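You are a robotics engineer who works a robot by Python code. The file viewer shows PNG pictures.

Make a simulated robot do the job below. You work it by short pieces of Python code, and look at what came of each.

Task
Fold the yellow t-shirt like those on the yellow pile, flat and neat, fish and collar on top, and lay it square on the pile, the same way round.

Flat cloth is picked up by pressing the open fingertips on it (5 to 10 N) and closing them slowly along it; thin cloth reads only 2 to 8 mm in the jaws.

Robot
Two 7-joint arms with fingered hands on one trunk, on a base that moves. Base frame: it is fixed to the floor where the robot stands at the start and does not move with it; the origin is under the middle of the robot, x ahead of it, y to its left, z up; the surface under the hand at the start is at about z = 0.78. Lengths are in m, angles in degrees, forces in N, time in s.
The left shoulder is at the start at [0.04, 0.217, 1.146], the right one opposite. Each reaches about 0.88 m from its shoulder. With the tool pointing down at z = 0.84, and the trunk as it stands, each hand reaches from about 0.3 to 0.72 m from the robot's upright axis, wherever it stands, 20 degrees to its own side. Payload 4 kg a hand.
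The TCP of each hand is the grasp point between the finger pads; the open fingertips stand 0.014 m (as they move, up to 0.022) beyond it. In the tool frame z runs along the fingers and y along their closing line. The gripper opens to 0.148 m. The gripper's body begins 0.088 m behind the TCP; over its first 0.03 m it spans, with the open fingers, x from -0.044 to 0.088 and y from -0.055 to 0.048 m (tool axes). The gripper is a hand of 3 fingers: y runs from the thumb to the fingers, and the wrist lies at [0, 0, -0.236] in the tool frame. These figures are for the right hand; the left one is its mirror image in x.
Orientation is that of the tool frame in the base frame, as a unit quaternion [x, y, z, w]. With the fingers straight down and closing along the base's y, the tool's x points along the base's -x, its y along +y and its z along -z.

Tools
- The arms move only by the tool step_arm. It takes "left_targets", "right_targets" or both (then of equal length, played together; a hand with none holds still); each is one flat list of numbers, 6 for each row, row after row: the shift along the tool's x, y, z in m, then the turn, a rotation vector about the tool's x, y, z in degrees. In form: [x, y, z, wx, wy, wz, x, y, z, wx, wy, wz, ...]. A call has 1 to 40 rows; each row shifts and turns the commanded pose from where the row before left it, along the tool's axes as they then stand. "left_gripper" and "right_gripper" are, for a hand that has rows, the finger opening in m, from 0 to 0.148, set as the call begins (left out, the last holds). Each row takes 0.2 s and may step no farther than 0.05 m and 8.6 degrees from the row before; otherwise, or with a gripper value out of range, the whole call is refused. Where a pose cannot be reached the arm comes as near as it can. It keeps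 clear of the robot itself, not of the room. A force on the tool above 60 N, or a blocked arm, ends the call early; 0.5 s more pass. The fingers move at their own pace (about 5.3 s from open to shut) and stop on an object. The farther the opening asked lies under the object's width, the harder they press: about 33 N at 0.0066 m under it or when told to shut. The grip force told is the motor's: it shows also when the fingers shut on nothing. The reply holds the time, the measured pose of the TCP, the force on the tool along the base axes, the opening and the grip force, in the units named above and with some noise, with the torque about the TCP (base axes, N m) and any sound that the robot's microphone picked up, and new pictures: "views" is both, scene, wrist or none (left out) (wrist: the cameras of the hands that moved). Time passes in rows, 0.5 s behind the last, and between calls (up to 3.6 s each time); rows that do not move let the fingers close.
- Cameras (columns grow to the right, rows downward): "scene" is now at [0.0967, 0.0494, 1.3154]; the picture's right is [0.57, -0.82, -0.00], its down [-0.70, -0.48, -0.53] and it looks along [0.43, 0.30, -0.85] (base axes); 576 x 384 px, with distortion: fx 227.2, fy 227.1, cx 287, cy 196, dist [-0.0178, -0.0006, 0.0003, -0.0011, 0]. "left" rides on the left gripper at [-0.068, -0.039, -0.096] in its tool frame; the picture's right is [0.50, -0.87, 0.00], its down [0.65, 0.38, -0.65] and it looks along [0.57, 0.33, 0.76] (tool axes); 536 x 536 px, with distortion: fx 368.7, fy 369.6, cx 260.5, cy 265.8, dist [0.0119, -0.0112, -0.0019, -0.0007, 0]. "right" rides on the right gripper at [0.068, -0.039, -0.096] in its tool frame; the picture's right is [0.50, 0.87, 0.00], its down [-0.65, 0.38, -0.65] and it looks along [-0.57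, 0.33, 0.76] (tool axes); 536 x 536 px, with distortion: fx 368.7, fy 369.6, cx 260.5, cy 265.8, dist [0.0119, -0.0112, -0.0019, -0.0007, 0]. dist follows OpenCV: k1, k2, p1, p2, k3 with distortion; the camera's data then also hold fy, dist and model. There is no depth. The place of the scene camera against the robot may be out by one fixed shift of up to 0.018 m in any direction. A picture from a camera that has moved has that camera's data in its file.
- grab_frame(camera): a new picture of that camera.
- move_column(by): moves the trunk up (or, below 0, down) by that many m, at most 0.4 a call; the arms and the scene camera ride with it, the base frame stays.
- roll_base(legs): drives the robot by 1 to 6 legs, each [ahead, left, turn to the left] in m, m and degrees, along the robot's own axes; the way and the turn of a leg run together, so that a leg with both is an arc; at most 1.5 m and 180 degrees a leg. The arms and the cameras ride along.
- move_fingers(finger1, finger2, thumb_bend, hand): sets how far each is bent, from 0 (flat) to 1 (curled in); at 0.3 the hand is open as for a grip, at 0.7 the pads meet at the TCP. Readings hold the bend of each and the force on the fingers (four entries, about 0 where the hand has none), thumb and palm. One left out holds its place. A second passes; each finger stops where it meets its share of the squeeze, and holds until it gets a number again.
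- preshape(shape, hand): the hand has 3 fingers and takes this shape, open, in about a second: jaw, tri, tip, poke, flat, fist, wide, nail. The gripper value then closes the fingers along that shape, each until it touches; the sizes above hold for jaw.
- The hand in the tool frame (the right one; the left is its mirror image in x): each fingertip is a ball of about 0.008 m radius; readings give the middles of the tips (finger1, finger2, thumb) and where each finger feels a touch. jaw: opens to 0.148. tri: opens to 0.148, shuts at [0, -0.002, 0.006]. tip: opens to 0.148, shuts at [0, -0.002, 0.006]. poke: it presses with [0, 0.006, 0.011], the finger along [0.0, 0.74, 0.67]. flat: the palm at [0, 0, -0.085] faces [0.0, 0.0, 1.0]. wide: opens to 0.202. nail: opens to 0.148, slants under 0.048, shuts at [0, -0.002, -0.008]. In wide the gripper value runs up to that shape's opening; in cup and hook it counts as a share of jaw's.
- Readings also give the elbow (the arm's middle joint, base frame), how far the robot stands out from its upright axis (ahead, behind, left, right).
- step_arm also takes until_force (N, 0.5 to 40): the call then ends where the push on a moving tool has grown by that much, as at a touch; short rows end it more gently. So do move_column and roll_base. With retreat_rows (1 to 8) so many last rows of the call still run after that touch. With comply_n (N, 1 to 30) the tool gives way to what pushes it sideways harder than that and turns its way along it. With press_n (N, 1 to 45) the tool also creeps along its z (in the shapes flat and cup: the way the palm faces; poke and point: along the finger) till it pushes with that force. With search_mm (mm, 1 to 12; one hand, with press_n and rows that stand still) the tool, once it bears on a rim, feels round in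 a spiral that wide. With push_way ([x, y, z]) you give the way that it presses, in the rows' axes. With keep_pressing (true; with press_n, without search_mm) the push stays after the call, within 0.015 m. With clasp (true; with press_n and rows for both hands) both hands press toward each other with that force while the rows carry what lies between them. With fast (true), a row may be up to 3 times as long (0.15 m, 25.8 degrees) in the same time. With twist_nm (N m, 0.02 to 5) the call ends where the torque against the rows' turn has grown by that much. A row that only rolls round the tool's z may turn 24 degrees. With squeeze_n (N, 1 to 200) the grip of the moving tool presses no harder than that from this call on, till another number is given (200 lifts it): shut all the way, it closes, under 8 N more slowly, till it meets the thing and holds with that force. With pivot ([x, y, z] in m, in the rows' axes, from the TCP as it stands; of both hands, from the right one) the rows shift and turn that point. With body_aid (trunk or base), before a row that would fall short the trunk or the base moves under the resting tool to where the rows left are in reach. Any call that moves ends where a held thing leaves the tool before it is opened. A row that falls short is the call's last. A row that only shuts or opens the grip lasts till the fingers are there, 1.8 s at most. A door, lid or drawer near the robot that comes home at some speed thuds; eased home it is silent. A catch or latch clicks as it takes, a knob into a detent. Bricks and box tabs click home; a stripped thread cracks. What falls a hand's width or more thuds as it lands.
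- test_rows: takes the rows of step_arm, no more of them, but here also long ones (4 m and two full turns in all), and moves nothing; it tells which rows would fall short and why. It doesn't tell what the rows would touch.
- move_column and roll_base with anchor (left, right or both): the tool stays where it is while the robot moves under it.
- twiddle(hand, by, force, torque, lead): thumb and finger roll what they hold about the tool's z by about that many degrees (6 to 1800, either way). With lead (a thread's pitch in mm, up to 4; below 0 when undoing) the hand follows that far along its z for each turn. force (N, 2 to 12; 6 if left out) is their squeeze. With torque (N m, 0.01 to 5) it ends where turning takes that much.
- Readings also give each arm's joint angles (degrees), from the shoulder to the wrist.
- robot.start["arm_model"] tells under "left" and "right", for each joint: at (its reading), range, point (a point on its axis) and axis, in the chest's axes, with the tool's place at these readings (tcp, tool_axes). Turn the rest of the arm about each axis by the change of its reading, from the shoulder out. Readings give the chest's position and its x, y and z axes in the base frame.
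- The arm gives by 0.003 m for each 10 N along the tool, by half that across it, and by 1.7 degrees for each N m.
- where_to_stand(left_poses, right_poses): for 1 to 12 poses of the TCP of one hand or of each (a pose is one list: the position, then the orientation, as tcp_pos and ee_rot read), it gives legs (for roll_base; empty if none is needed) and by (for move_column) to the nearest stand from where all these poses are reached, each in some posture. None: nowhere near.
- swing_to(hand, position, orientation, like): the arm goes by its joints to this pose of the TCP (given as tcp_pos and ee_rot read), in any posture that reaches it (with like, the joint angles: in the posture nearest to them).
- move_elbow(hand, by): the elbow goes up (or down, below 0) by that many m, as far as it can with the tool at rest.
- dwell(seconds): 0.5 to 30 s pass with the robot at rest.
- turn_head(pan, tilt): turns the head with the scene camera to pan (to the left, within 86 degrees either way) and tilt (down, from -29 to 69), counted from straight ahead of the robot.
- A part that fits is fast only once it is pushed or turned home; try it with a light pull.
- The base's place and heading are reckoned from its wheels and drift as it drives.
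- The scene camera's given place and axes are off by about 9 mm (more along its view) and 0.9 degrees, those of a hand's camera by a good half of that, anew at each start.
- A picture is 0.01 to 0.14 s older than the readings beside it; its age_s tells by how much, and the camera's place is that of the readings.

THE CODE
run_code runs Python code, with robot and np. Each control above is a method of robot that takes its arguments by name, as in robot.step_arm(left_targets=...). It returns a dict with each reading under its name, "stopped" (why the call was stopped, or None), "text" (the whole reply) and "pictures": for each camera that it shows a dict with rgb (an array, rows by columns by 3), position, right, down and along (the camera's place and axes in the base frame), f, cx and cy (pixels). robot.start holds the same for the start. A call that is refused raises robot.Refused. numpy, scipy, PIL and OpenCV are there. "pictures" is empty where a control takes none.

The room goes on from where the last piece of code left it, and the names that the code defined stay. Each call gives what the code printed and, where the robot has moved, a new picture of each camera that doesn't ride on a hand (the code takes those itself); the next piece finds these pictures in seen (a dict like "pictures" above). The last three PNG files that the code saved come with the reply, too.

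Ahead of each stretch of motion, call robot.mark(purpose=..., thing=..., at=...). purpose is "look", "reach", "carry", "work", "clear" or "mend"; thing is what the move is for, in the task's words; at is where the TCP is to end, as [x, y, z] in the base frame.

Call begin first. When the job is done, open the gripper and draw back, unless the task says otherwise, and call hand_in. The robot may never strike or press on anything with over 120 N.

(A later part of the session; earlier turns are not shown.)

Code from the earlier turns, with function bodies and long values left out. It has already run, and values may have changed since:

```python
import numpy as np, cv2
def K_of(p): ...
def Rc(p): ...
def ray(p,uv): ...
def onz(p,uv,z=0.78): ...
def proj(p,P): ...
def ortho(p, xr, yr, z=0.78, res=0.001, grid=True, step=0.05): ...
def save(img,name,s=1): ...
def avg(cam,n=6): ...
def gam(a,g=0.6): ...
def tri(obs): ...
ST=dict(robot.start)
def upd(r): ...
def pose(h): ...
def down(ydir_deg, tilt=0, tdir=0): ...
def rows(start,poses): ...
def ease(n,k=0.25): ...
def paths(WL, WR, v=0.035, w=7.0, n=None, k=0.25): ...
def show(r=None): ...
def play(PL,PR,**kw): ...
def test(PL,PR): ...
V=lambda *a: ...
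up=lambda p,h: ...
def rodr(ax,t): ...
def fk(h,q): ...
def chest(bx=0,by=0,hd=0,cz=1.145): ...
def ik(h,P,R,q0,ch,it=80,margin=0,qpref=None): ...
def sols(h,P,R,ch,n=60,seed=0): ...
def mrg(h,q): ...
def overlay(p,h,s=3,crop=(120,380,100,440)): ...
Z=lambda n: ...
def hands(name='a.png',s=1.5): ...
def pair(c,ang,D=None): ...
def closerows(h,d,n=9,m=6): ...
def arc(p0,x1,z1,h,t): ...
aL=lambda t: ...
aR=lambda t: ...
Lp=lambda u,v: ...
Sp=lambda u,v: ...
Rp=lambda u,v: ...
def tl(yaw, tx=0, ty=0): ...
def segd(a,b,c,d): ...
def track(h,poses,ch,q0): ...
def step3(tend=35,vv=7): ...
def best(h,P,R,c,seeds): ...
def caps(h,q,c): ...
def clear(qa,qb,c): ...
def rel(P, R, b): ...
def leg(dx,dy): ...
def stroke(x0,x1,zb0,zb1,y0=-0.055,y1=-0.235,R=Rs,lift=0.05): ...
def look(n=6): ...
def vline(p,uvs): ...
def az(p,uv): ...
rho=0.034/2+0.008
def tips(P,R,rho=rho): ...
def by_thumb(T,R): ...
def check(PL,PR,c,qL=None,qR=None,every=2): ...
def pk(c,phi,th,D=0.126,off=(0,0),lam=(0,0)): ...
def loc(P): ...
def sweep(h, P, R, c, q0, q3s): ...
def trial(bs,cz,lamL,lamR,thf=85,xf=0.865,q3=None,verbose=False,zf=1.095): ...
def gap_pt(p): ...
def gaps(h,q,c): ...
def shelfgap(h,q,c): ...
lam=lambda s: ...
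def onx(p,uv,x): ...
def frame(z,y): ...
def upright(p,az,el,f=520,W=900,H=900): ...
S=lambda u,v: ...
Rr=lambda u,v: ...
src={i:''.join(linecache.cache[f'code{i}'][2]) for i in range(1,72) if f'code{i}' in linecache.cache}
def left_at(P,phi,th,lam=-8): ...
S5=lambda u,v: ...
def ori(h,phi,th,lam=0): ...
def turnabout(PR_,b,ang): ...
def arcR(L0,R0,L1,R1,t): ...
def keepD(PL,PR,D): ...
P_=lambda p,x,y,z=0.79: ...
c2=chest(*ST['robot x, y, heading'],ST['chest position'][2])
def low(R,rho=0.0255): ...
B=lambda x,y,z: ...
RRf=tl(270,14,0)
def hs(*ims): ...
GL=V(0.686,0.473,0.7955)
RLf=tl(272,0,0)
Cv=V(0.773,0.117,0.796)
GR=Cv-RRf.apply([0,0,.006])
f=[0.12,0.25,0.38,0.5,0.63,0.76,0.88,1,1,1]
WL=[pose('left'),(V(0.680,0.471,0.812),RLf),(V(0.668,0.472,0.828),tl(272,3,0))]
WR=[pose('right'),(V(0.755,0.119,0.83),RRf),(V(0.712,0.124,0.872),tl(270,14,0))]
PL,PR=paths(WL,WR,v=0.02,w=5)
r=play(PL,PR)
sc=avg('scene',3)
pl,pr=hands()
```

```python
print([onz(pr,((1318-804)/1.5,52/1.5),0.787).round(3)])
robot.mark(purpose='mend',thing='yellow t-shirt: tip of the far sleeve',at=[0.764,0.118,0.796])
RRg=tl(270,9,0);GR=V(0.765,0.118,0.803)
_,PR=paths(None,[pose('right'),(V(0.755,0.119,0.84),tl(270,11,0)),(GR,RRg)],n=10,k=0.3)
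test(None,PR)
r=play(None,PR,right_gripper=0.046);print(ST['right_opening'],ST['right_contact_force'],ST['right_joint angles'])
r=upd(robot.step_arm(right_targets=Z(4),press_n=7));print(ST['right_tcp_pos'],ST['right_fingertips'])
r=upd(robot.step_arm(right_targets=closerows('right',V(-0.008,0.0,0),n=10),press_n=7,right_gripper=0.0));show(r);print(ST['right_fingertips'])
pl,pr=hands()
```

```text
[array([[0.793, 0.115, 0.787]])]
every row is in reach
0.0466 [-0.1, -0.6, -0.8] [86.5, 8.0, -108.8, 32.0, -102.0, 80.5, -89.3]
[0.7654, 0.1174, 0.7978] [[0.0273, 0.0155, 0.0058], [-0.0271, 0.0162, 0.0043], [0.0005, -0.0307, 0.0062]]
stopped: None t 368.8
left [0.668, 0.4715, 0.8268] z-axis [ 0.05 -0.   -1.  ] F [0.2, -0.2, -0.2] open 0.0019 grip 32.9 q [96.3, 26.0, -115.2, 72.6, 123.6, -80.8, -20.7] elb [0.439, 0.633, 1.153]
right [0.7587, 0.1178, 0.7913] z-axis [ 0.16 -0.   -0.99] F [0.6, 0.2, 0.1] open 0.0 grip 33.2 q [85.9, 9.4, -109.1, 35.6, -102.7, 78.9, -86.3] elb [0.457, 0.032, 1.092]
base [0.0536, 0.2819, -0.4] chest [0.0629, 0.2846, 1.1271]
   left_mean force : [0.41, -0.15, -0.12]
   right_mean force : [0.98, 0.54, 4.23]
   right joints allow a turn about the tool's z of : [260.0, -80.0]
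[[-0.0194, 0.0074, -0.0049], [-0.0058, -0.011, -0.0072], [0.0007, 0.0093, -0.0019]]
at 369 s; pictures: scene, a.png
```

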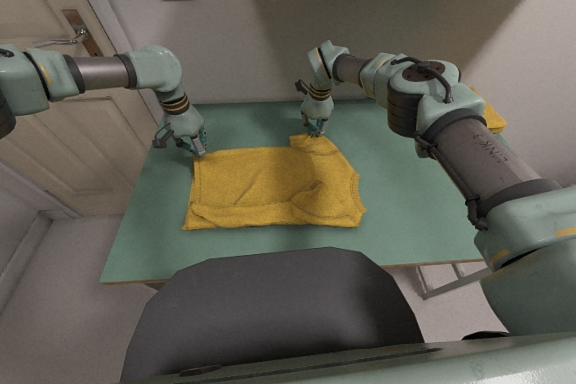

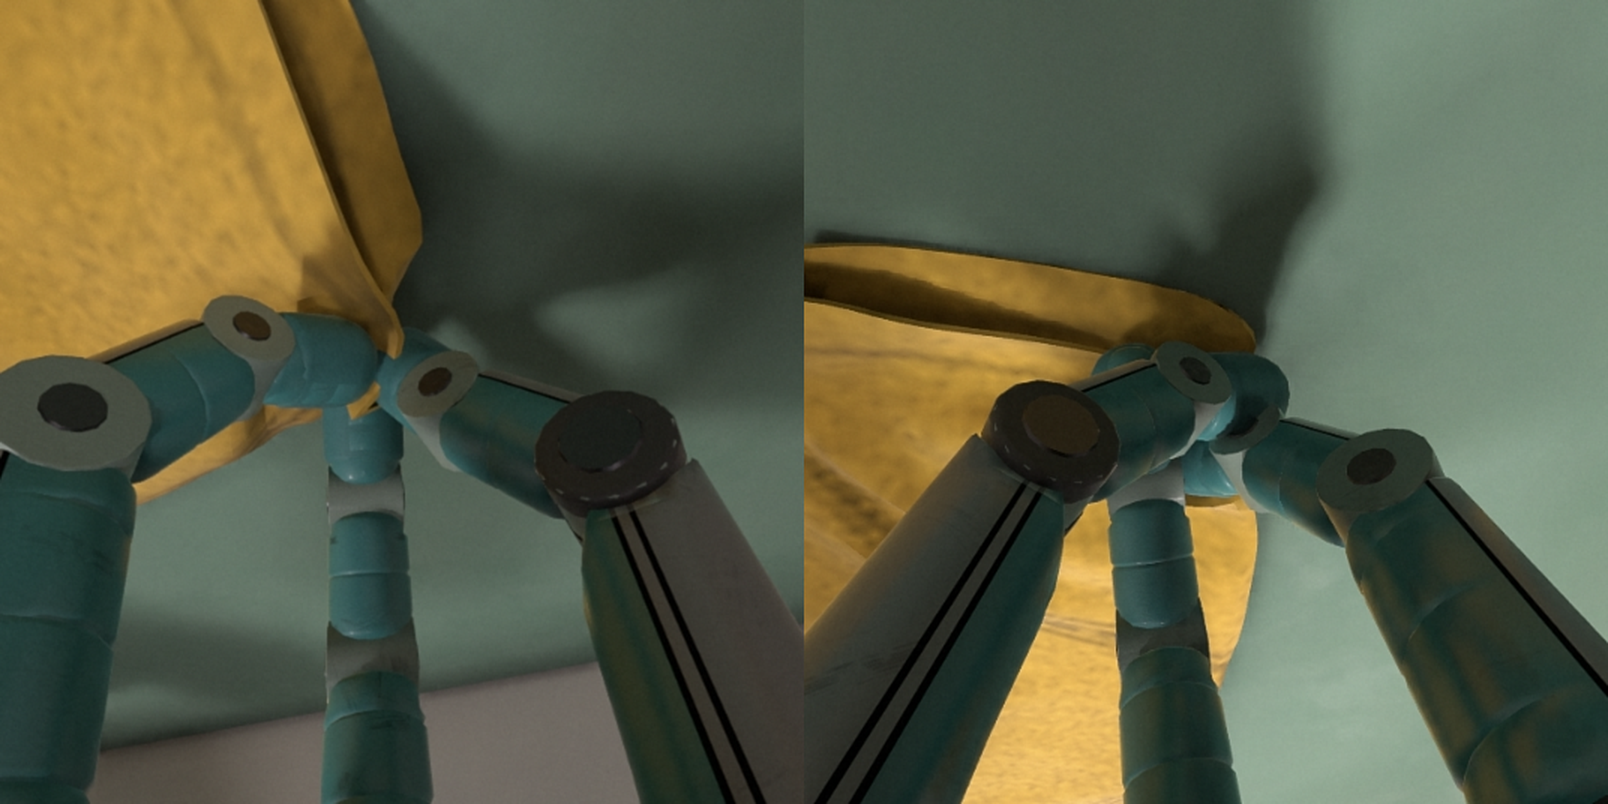

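```python
robot.mark(purpose='work',thing='yellow t-shirt: fold the far side over the back',at=[0.49,0.14,0.822])
_,PR=paths(None,[pose('right'),(V(0.752,0.119,0.815),tl(270,10,0)),(V(0.738,0.121,0.838),tl(270,11,0))],n=4)
r=play(None,PR);show(r);print(ST['right_fingertips'])
sc=avg('scene',3);save(gam(sc['rgb'][100:250,160:400],0.8),'b.png',5)
pl,pr=hands()
```

```text
stopped: stopped in row 4 (right hand): the held thing left the tool; the commanded pose is now the measured one t 370.3
left [0.6679, 0.4718, 0.827] z-axis [ 0.05 -0.   -1.  ] F [0.3, -0.3, 0.0] open 0.0019 grip 32.4 q [96.3, 26.0, -115.2, 72.6, 123.6, -80.8, -20.7] elb [0.439, 0.633, 1.153]
right [0.7429, 0.1196, 0.83] z-axis [ 0.18 -0.01 -0.98] F [-0.3, 0.1, 0.4] open 0.0 grip 21.3 q [91.7, 15.6, -110.1, 52.2, -105.6, 79.0, -76.0] elb [0.453, -0.007, 1.128]
base [0.0537, 0.2819, -0.4] chest [0.0625, 0.2846, 1.1271]
   right joints allow a turn about the tool's z of : [270.0, -90.0]
   stopped in row 4 (right hand) : the held thing left the tool; the commanded pose is now the measured one
[[-0.0195, 0.0067, -0.0055], [-0.0088, -0.013, -0.0024], [0.0006, 0.0108, -0.0023]]
at 371 s; pictures: scene, b.png, a.png
```

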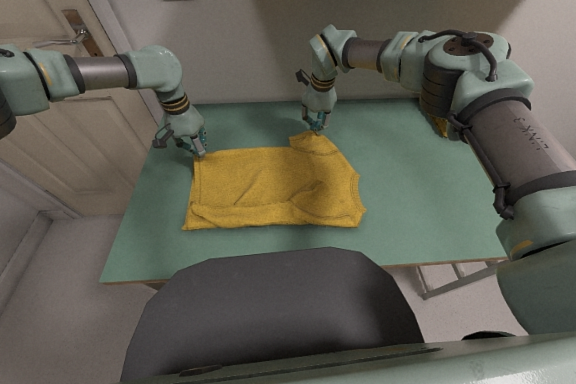

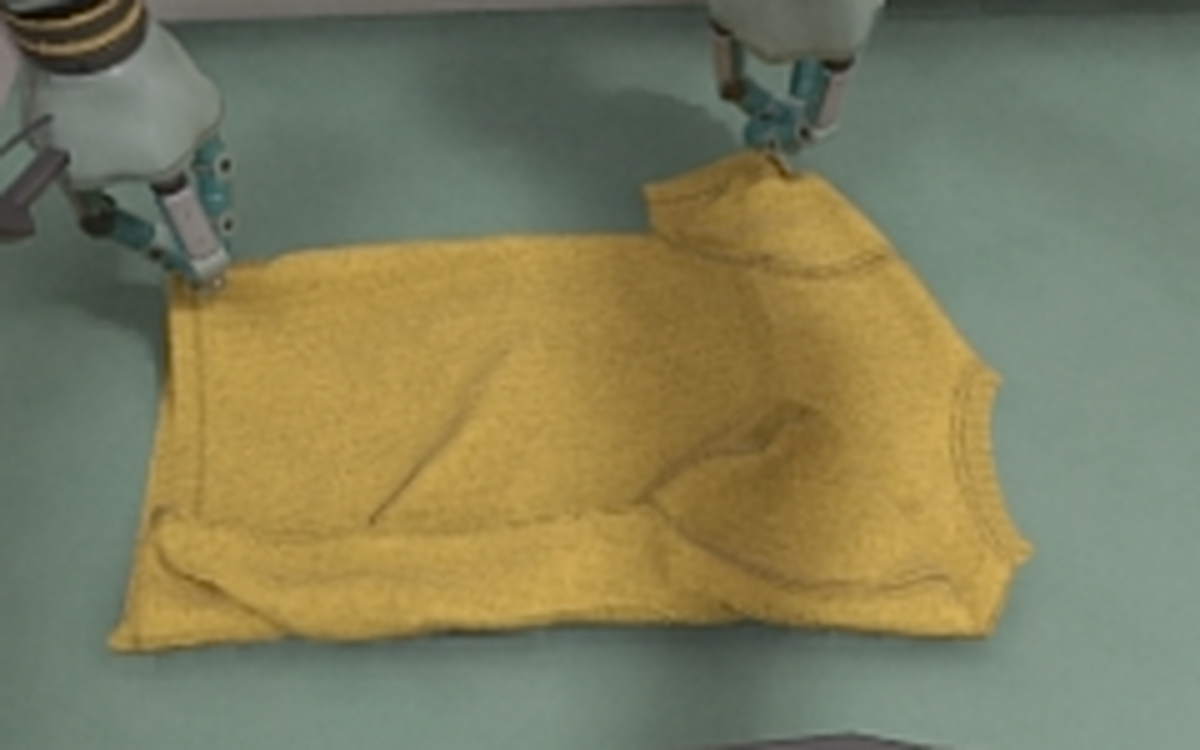

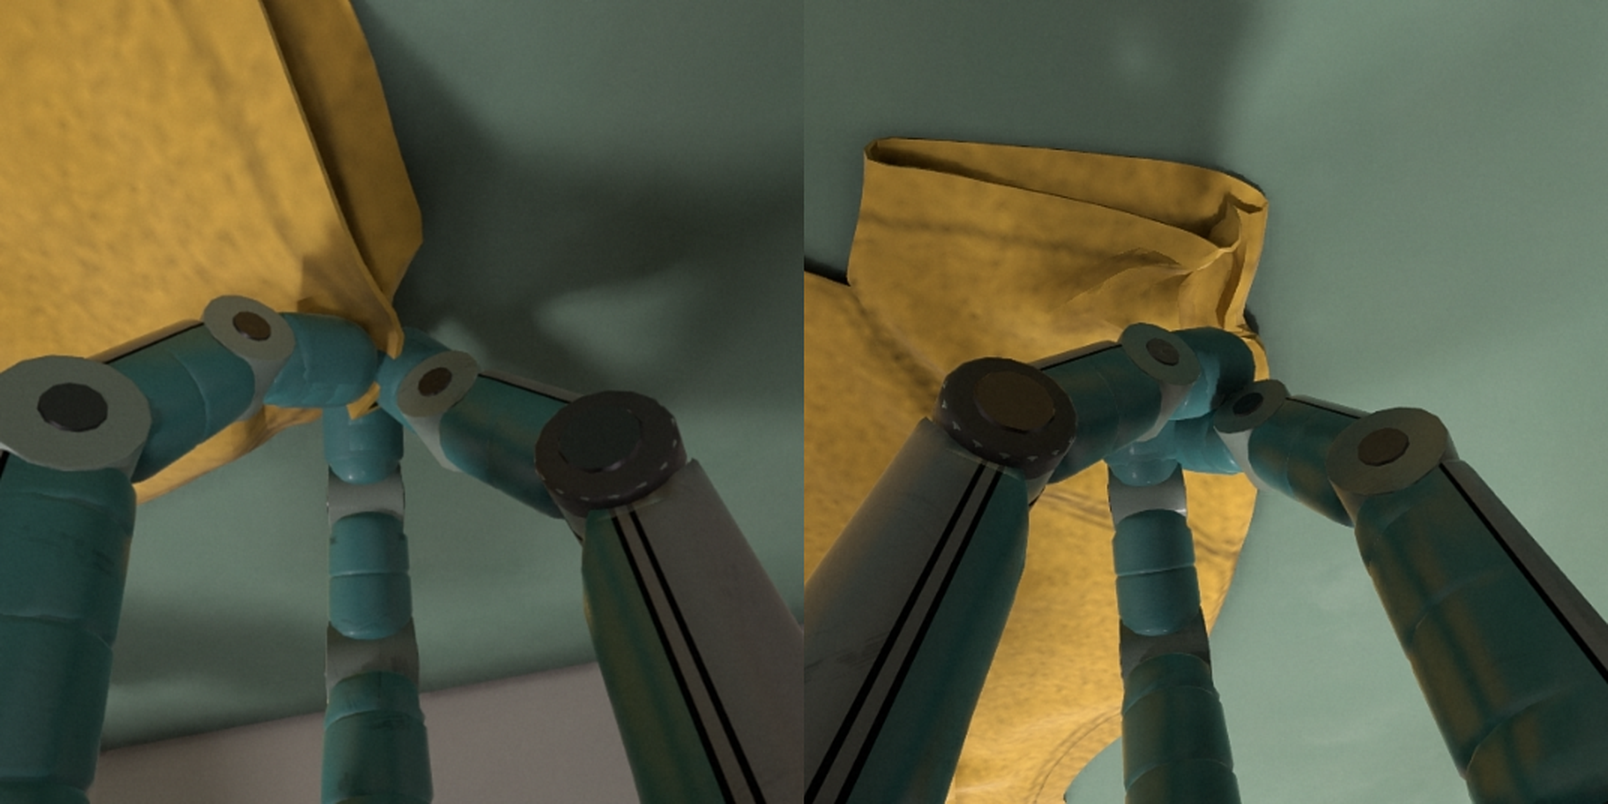

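```python
import inspect
show()
ps=avg('scene',6);a,b=hands('a.png',1.5)
save(ps['rgb'],'s.png',2.5)
save(ortho(ps,(0.33,0.88),(-0.1,0.6),z=0.79,res=0.0007),'o.png')
for i in (68,69,70): print('#####',i);print(src[i] if i<len(src) else '')
```

```text
left [0.6679, 0.4718, 0.827] z-axis [ 0.05 -0.   -1.  ] F [0.3, -0.3, 0.0] open 0.0019 grip 32.4 q [96.3, 26.0, -115.2, 72.6, 123.6, -80.8, -20.7] elb [0.439, 0.633, 1.153]
right [0.7429, 0.1196, 0.83] z-axis [ 0.18 -0.01 -0.98] F [-0.3, 0.1, 0.4] open 0.0 grip 21.3 q [91.7, 15.6, -110.1, 52.2, -105.6, 79.0, -76.0] elb [0.453, -0.007, 1.128]
base [0.0537, 0.2819, -0.4] chest [0.0625, 0.2846, 1.1271]
##### 68
print(time.strftime('%H:%M:%S', time.gmtime()))
for f in (upd,pose,down,tl,paths,play,test,caps):
    try:
        print(inspect.getsource(f))
    except Exception as e:
        print(f.__name__, inspect.signature(f), 'nosrc')
print(SL,SR)
sc=avg('scene',5); save(sc['rgb'],'b.png',2.5)

##### 69
for k,p in pics.items():
    try: print(k,p['rgb'].shape,np.round(p['position'],2),np.round(p['along'],2))
    except Exception as e: print(k,type(p))

##### 70
save(pics['s1']['rgb'],'a.png',2.5); save(pics['s2']['rgb'],'b.png',2.5); save(np.hstack([pics['l6']['rgb'],pics['r6']['rgb']]),'c.png',1.5)
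at 371 s; pictures: a.png, s.png, o.png
```

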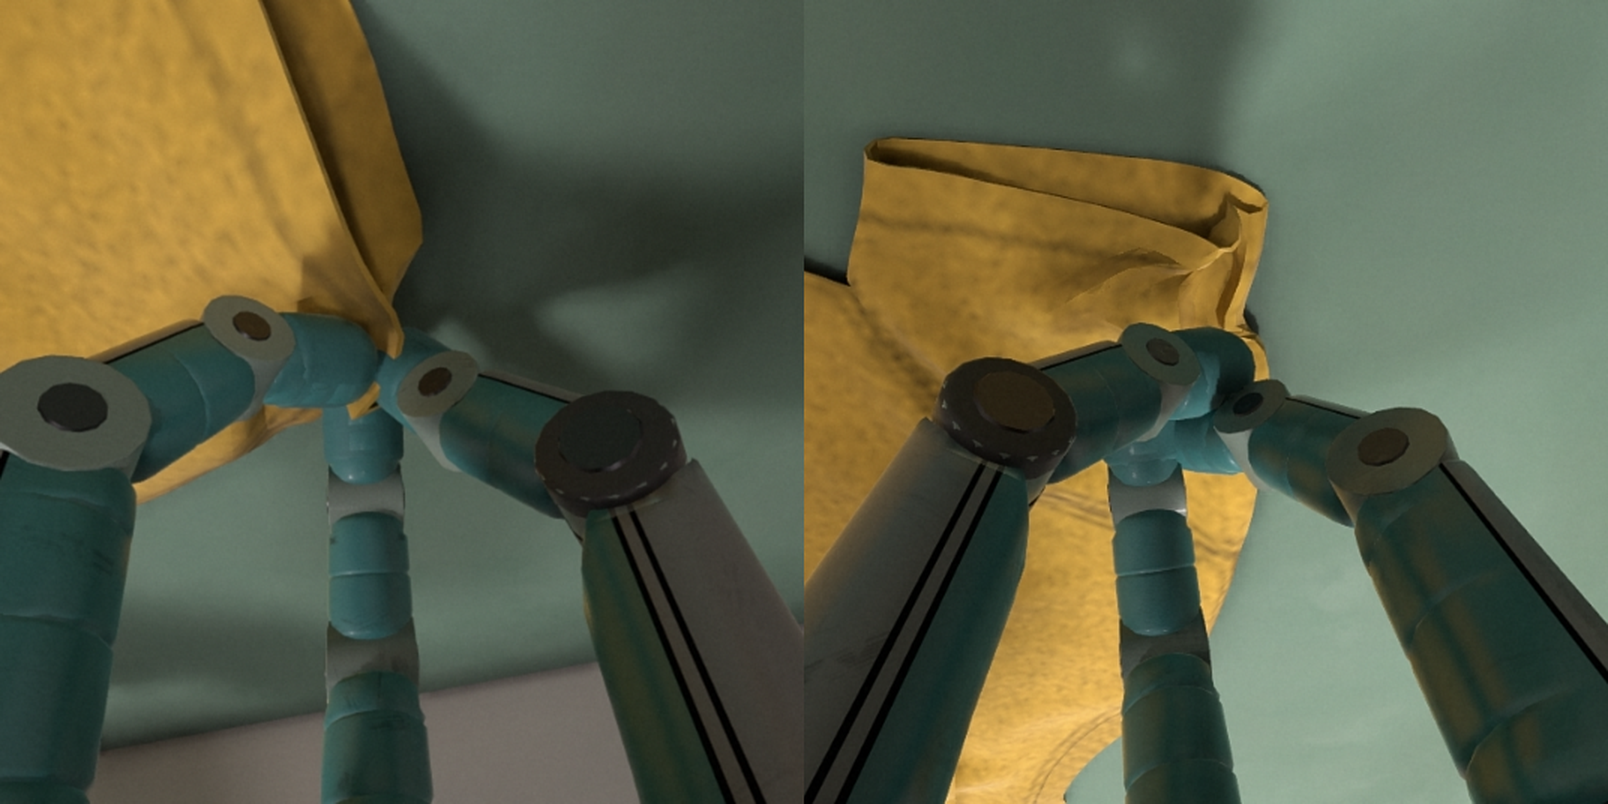

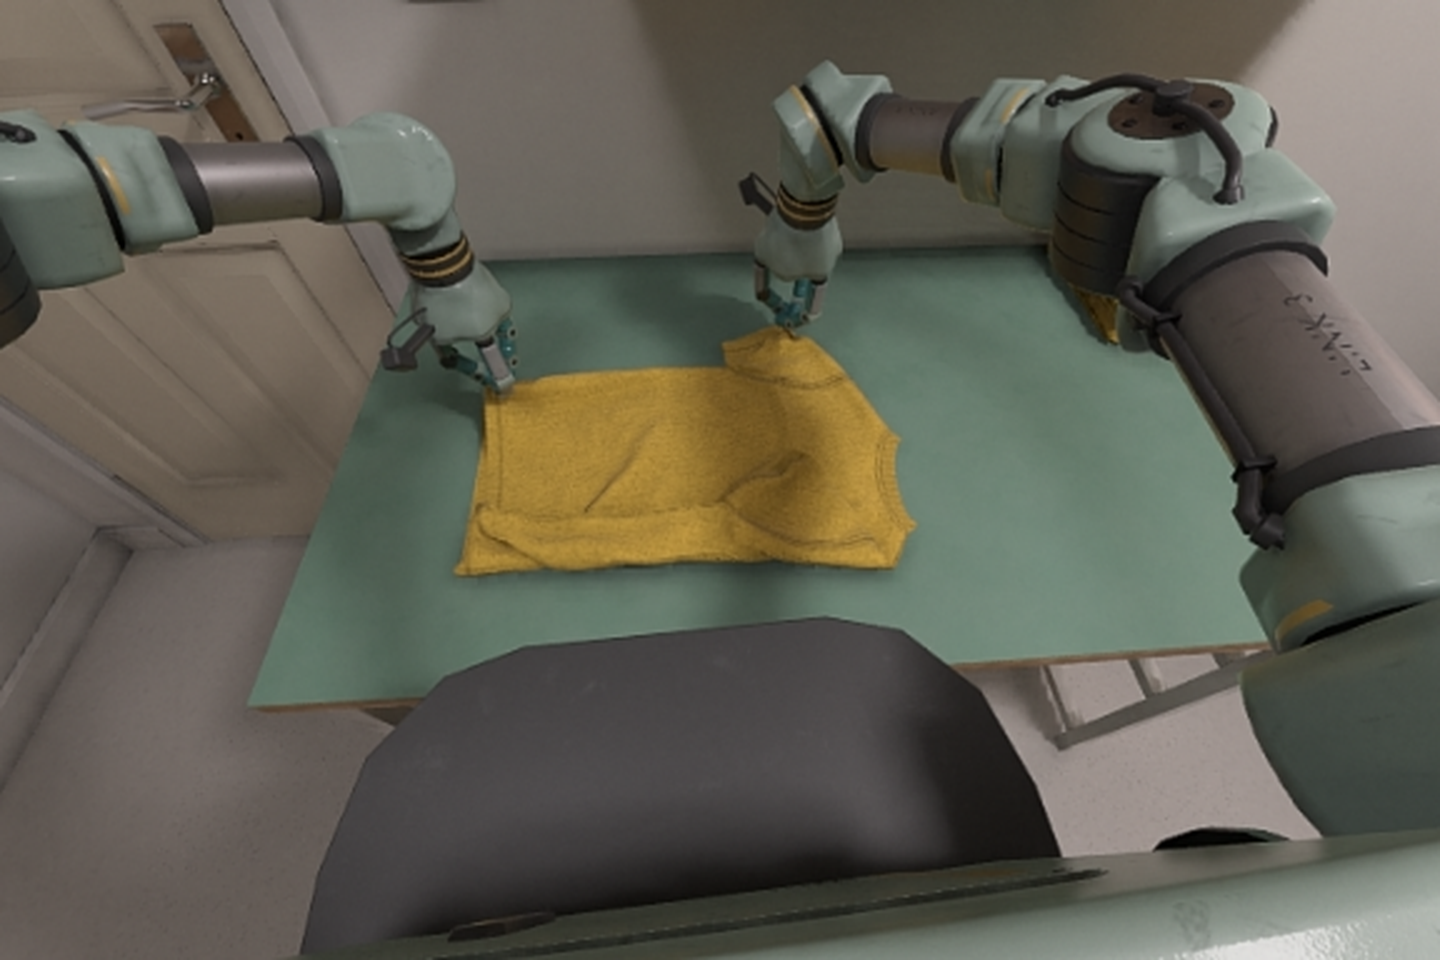

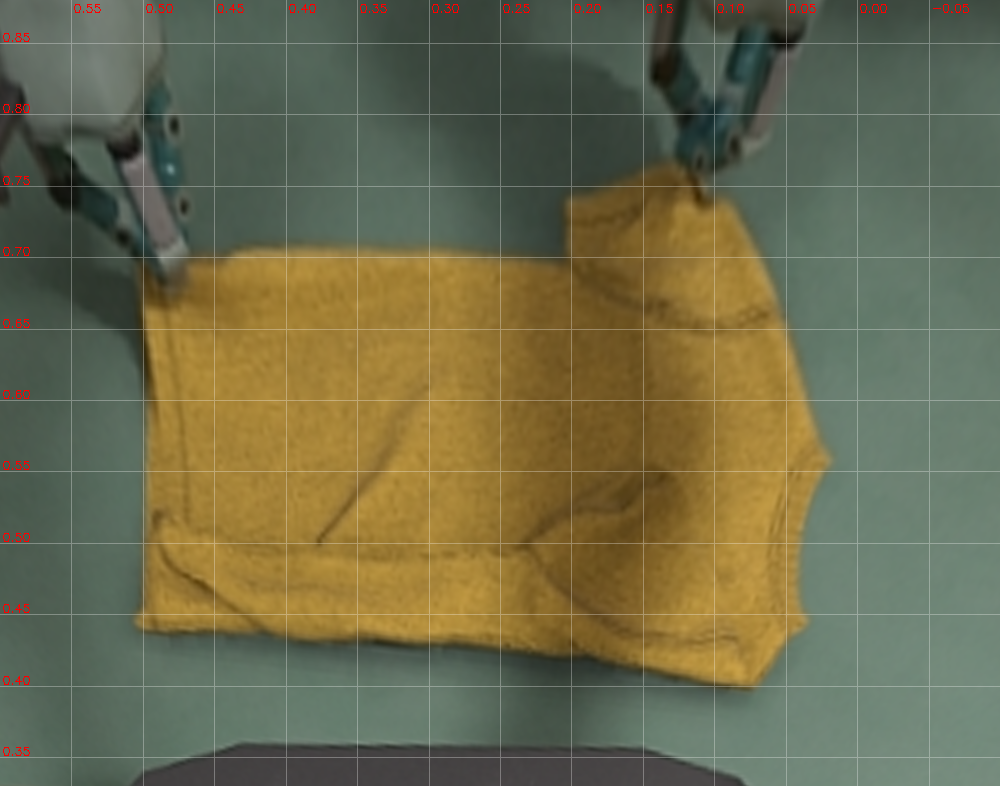

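```python
save(gam(ortho(b,(0.64,0.82),(0.02,0.24),z=0.79,res=0.00025,step=0.02),0.8),'o.png')
print(rho)
# triangulate the sleeve tip & lower corner
k=1/1.5
print('tip', tri([(b,((1262-804)*k,195*k)),(ps,(775/2.5,328/2.5))]))
print('corner', tri([(b,((868-804)*k,150*k)),(ps,(723/2.5,345/2.5))]))
print(onz(b,[((1262-804)*k,195*k),((1225-804)*k,248*k),((1245-804)*k,320*k),((1265-804)*k,370*k),((868-804)*k,150*k),((850-804)*k,285*k)],0.788))
cc=(V(*ST['chest position']),c2[1])
for x,tx in [(0.725,0),(0.73,0),(0.735,2),(0.74,3),(0.745,4),(0.75,5)]:
    q,e,p=ik('right',V(x,0.135,0.796),tl(270,tx,0),ST['right_joint angles'],cc,margin=2)
    print(x,tx,round(e,4),q.round())
```

```text
0.025
tip (array([0.77863739, 0.11865256, 0.77493442]), [array([-11.4,  -7.2]), array([ 1.6, -0.5])])
corner (array([0.74127029, 0.20376643, 0.78502551]), [array([7.6, 5.7]), array([-0.8, -0.2])])
[[0.77956503 0.11651127 0.788     ]
 [0.76300769 0.11798609 0.788     ]
 [0.74744426 0.1015931  0.788     ]
 [0.73595841 0.08682921 0.788     ]
 [0.74287851 0.20562921 0.788     ]
 [0.70716471 0.20207507 0.788     ]]
0.725 0 0.0001 [  85.    4. -112.   26.  -98.   91.  -97.]
0.73 0 0.0002 [  84.   -0. -113.   16.  -98.   93. -103.]
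0.735 2 0.0002 [  85.    3. -112.   23.  -99.   89.  -97.]
0.74 3 0.0001 [  84.    2. -111.   22.  -99.   89.  -98.]
0.745 4 0.0002 [  84.    2. -111.   20.  -99.   88.  -98.]
0.75 5 0.0002 [  84.    1. -110.   17.  -99.   87.  -99.]
at 371 s; pictures: o.png
```

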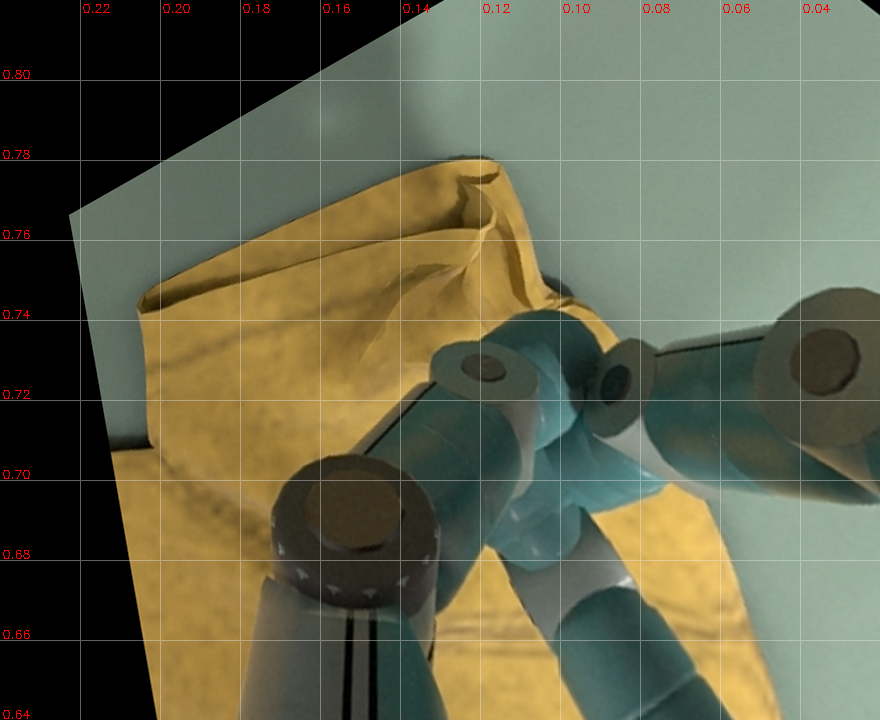

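```python
robot.mark(purpose='reach',thing='far sleeve of the yellow t-shirt',at=[0.739,0.132,0.7955])
Rr=tl(270,2,0)
WR=[pose('right'),(V(0.740,0.130,0.822),tl(270,4,0)),(V(0.739,0.132,0.806),Rr),(V(0.739,0.132,0.7958),Rr)]
_,PR=paths(None,WR,n=11)
r=play(None,PR+[PR[-1]]*2,right_gripper=0.046);show(r)
b=avg('right',3);save(b['rgb'],'a.png',1.6)
```

```text
stopped: None t 373.9
left [0.6678, 0.4721, 0.827] z-axis [ 0.05 -0.   -1.  ] F [0.4, -0.1, 0.0] open 0.0019 grip 32.3 q [96.3, 26.0, -115.2, 72.6, 123.6, -80.8, -20.7] elb [0.439, 0.633, 1.153]
right [0.7415, 0.1325, 0.7961] z-axis [ 0.04  0.   -1.  ] F [0.0, 0.3, 1.0] open 0.0452 grip 0.1 q [85.2, 2.8, -110.8, 22.5, -99.2, 89.6, -98.2] elb [0.458, 0.074, 1.087]
base [0.0537, 0.2819, -0.4] chest [0.0625, 0.285, 1.1272]
   left_mean force : [0.34, -0.02, -0.04]
   right_mean force : [-0.01, 0.28, 0.85]
   right joints allow a turn about the tool's z of : [280.0, -70.0]
at 374 s; pictures: scene, a.png
```

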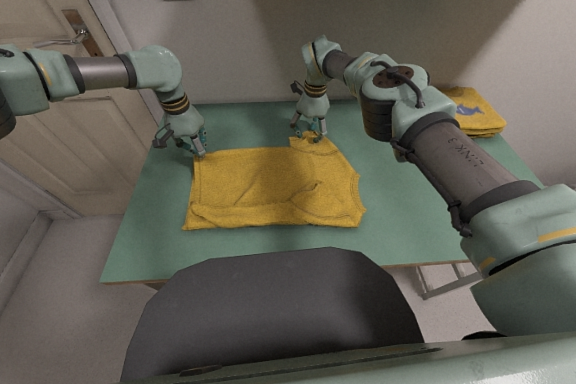

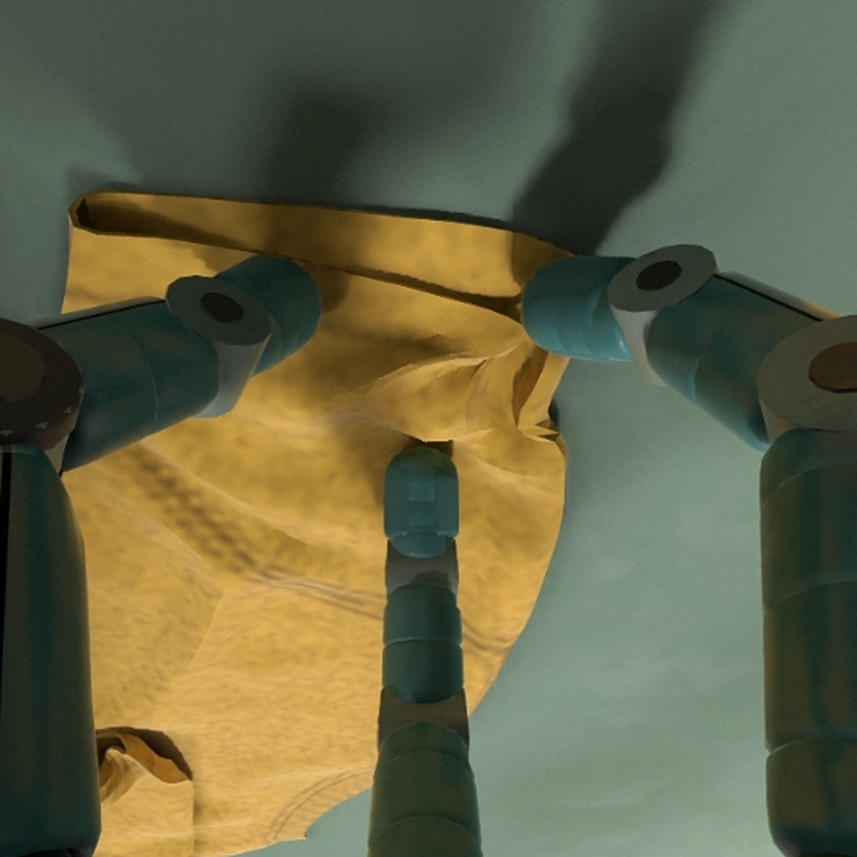

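```python
robot.mark(purpose='work',thing='pinch the far sleeve',at=[0.741,0.1325,0.795])
r=upd(robot.step_arm(right_targets=[0,0,0.0012,0,0,0]+Z(9),right_gripper=0.0));show(r)
b=avg('right',3);save(b['rgb'],'a.png',1.6)
```

```text
stopped: None t 376.5
left [0.6676, 0.4721, 0.8271] z-axis [ 0.05 -0.   -1.  ] F [0.4, 0.1, 0.0] open 0.0019 grip 32.8 q [96.3, 26.0, -115.2, 72.5, 123.6, -80.8, -20.7] elb [0.439, 0.633, 1.153]
right [0.7424, 0.1333, 0.7958] z-axis [ 0.04  0.   -1.  ] F [0.4, 1.3, 3.5] open 0.0 grip 33.0 q [84.9, 2.1, -110.7, 20.6, -99.1, 89.9, -99.3] elb [0.458, 0.079, 1.085]
base [0.0537, 0.2819, -0.4] chest [0.0621, 0.2852, 1.1272]
   left_mean force : [0.35, -0.12, -0.09]
   right_mean force : [-0.61, -0.4, 4.04]
   right joints allow a turn about the tool's z of : [280.0, -70.0]
at 377 s; pictures: scene, a.png
```

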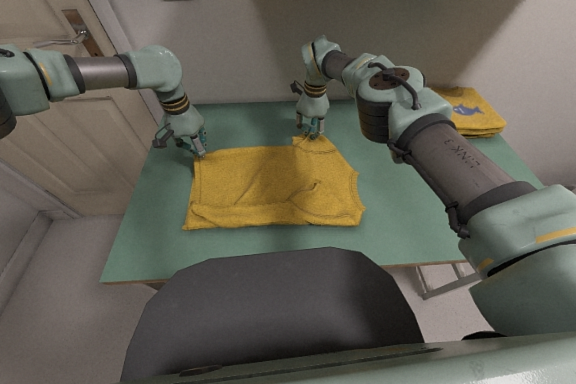

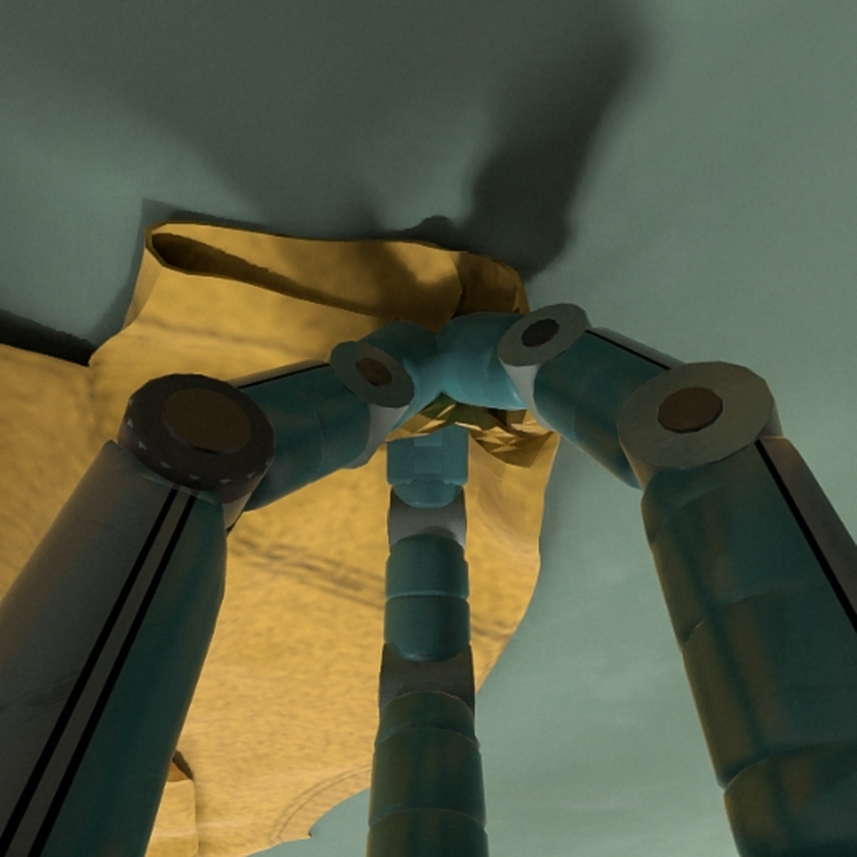

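```python
robot.mark(purpose='work',thing='fold the far side of the yellow t-shirt in',at=[0.56,0.137,0.875])
RL=tl(272,3,0)
WR=[pose('right'),(V(0.725,0.133,0.838),tl(270,3,0)),(V(0.672,0.134,0.882),tl(270,4,0)),(V(0.612,0.135,0.893),tl(270,6,0)),(V(0.565,0.137,0.875),tl(270,9,0))]
WL=[pose('left'),(V(0.662,0.473,0.831),RL),(V(0.645,0.474,0.838),tl(271,4,0)),(V(0.622,0.474,0.836),tl(270,6,0)),(V(0.603,0.474,0.828),tl(270,9,0))]
PL,PR=paths(WL,WR,v=0.022)
print(len(PL)); test(PL,PR)
r=play(PL,PR);show(r)
ps=avg('scene',5);a,b=hands('a.png',1.5)
save(ps['rgb'],'s.png',2.5)
save(ortho(ps,(0.33,0.88),(-0.1,0.6),z=0.79,res=0.0007),'o.png')
```

```text
13
every row is in reach
stopped: None t 381.0
left [0.6027, 0.4731, 0.8279] z-axis [ 0.15 -0.   -0.99] F [0.6, 0.2, 0.3] open 0.0019 grip 32.8 q [100.4, 34.9, -118.2, 98.9, 107.2, -73.8, -4.1] elb [0.412, 0.685, 1.171]
right [0.5634, 0.1354, 0.8737] z-axis [ 0.15  0.   -0.99] F [0.0, -0.2, -0.2] open 0.0 grip 32.7 q [102.4, 32.6, -111.2, 107.7, -117.3, 83.7, -39.5] elb [0.41, -0.109, 1.187]
base [0.0537, 0.2819, -0.4] chest [0.0617, 0.2845, 1.1272]
   left joints allow a turn about the tool's z of : [170.0, -190.0]
   right joints allow a turn about the tool's z of : [240.0, -140.0]
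at 381 s; pictures: scene, a.png, s.png, o.png
```

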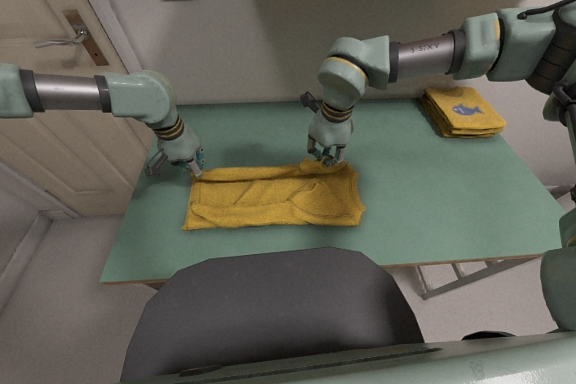

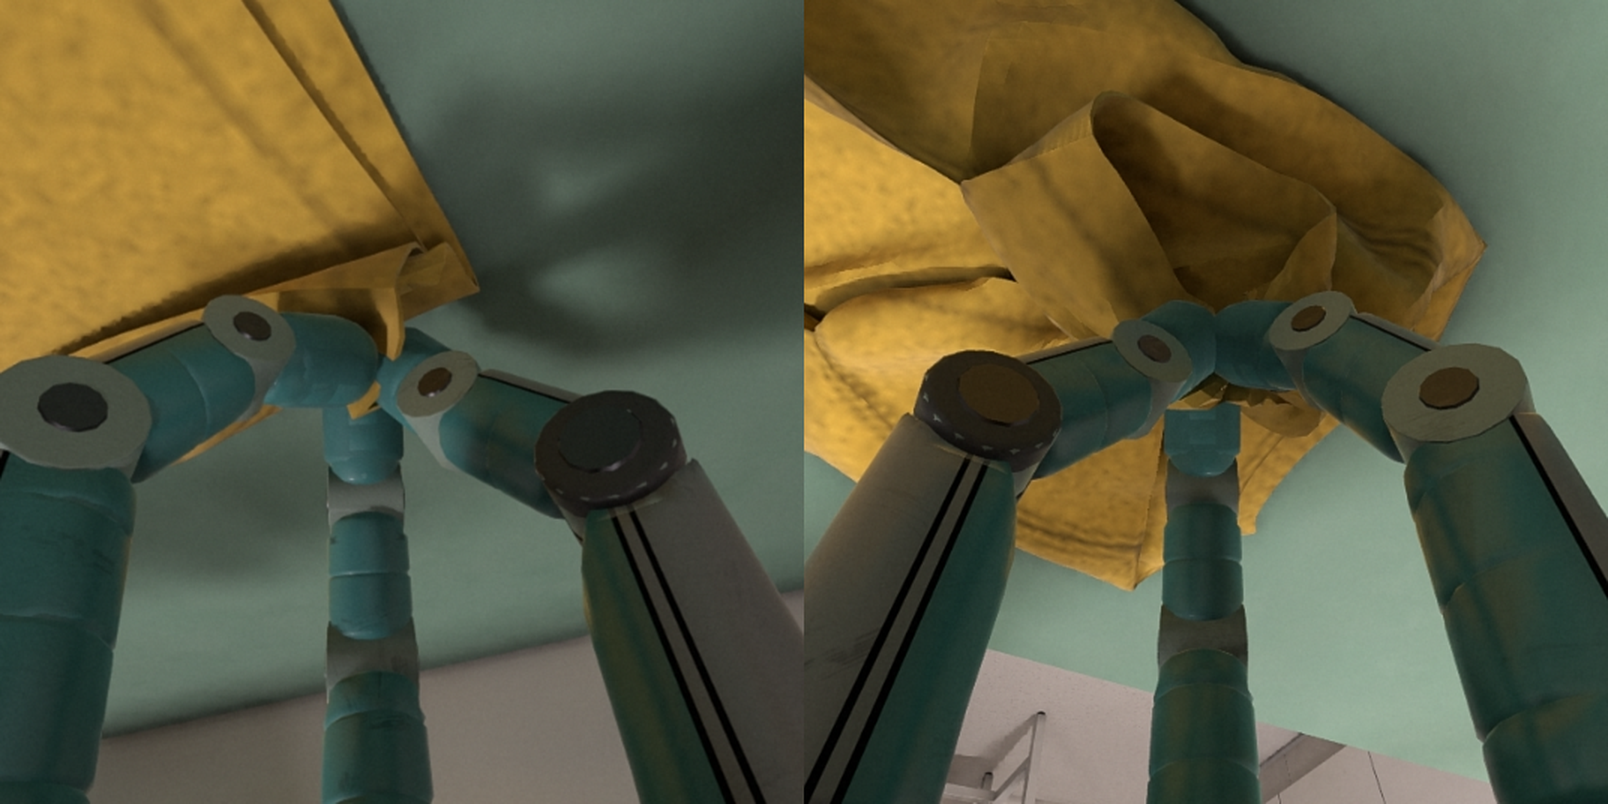

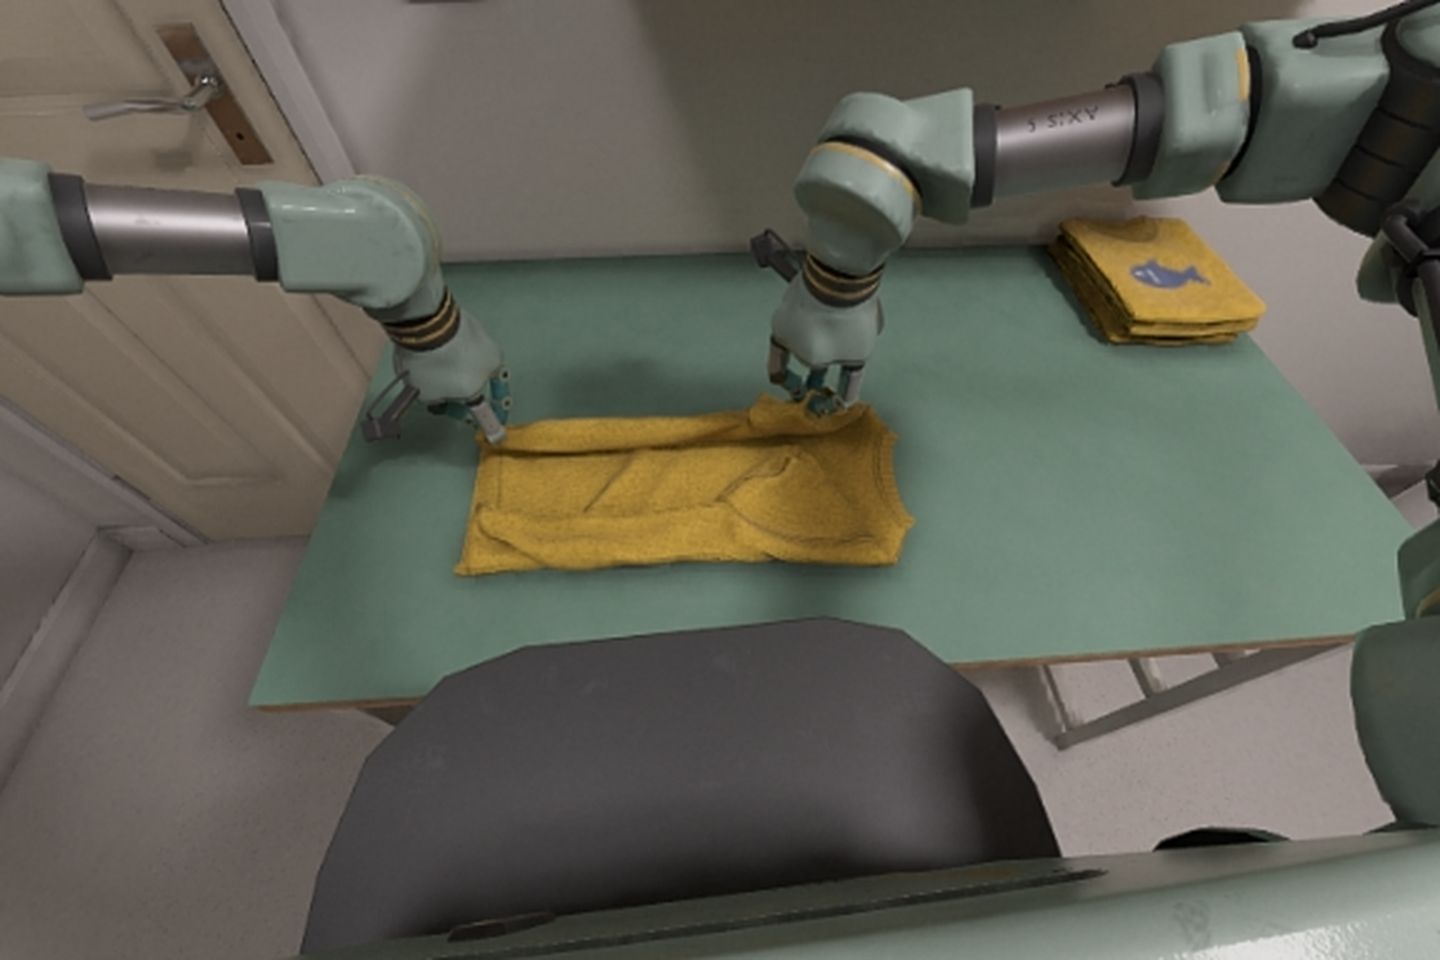

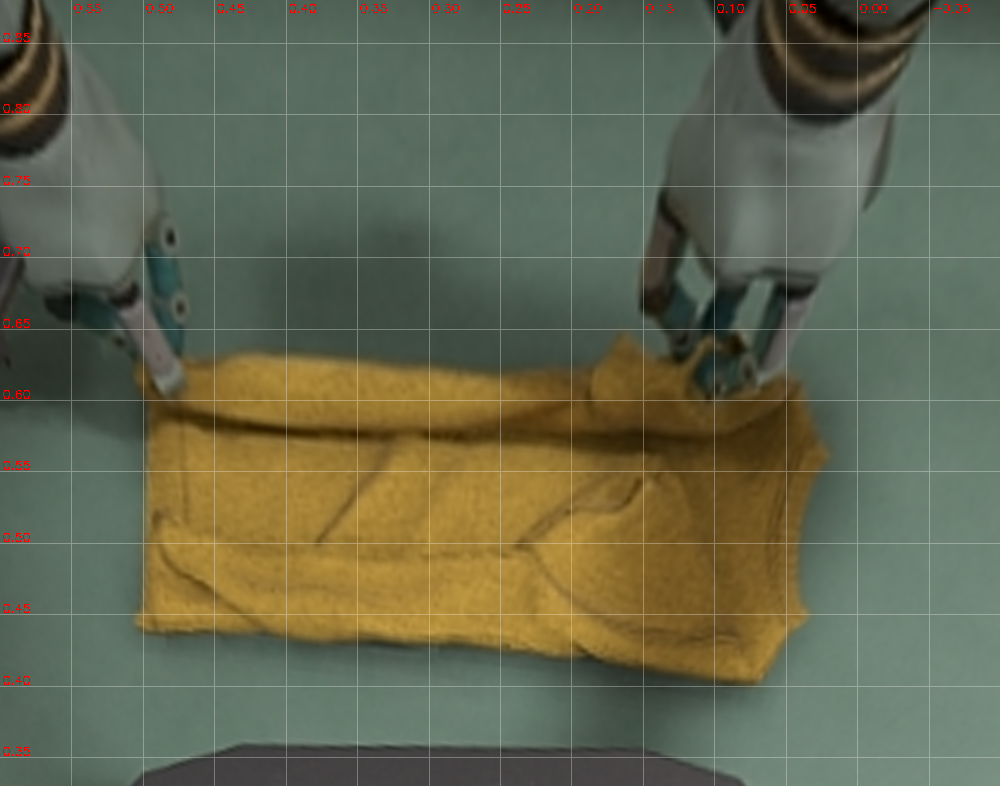

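```python
k=1/1.5
print(onz(a,[(478*k,290*k),(445*k,243*k),(415*k,243*k),(330*k,0),(65*k,352*k),(250*k,285*k)],0.785))
for z in (0.79,0.81,0.83):
  print(z,onz(b,[((1485-804)*k,245*k),((1400-804)*k,150*k),((1245-804)*k,62*k),((1175-804)*k,0),((965-804)*k,180*k),((1100-804)*k,95*k)],z).round(3).tolist())
print('shoulder corner',tri([(b,((1485-804)*k,245*k)),(ps,(870/2.5,405/2.5))]))
print('armpit',tri([(b,((965-804)*k,180*k)),(ps,(750/2.5,415/2.5))]))
print('cuff low',tri([(b,((1100-804)*k,95*k)),(ps,(765/2.5,396/2.5))]))
save(gam(ortho(a,(0.42,0.72),(0.25,0.56),z=0.79,res=0.0004,step=0.02),0.8),'a.png')
save(gam(ortho(b,(0.42,0.72),(-0.02,0.3),z=0.79,res=0.0004,step=0.02),0.7),'b.png')
save(gam(ps['rgb'][140:245,170:380],0.8),'c.png',7)
```

```text
[[0.62508997 0.49299995 0.785     ]
 [0.60577957 0.49151618 0.785     ]
 [0.60145637 0.48469283 0.785     ]
 [0.54585549 0.49552205 0.785     ]
 [0.57817993 0.37767431 0.785     ]
 [0.58864272 0.43957692 0.785     ]]
0.79 [[0.619, 0.04, 0.79], [0.628, 0.089, 0.79], [0.623, 0.146, 0.79], [0.626, 0.171, 0.79], [0.553, 0.207, 0.79], [0.595, 0.18, 0.79]]
0.81 [[0.618, 0.054, 0.81], [0.626, 0.098, 0.81], [0.622, 0.149, 0.81], [0.625, 0.171, 0.81], [0.559, 0.203, 0.81], [0.597, 0.179, 0.81]]
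0.83 [[0.618, 0.068, 0.83], [0.625, 0.107, 0.83], [0.622, 0.152, 0.83], [0.624, 0.172, 0.83], [0.566, 0.2, 0.83], [0.599, 0.179, 0.83]]
shoulder corner (array([0.61893521, 0.03348452, 0.78051903]), [array([-1. , -0.3]), array([ 0.2, -0.1])])
armpit (array([0.56841781, 0.19577895, 0.84011156]), [array([6.7, 5.5]), array([-1. , -0.2])])
cuff low (array([0.5987379 , 0.17510939, 0.83465076]), [array([8.1, 7.9]), array([-1.3, -0.1])])
at 381 s; pictures: a.png, b.png, c.png
```

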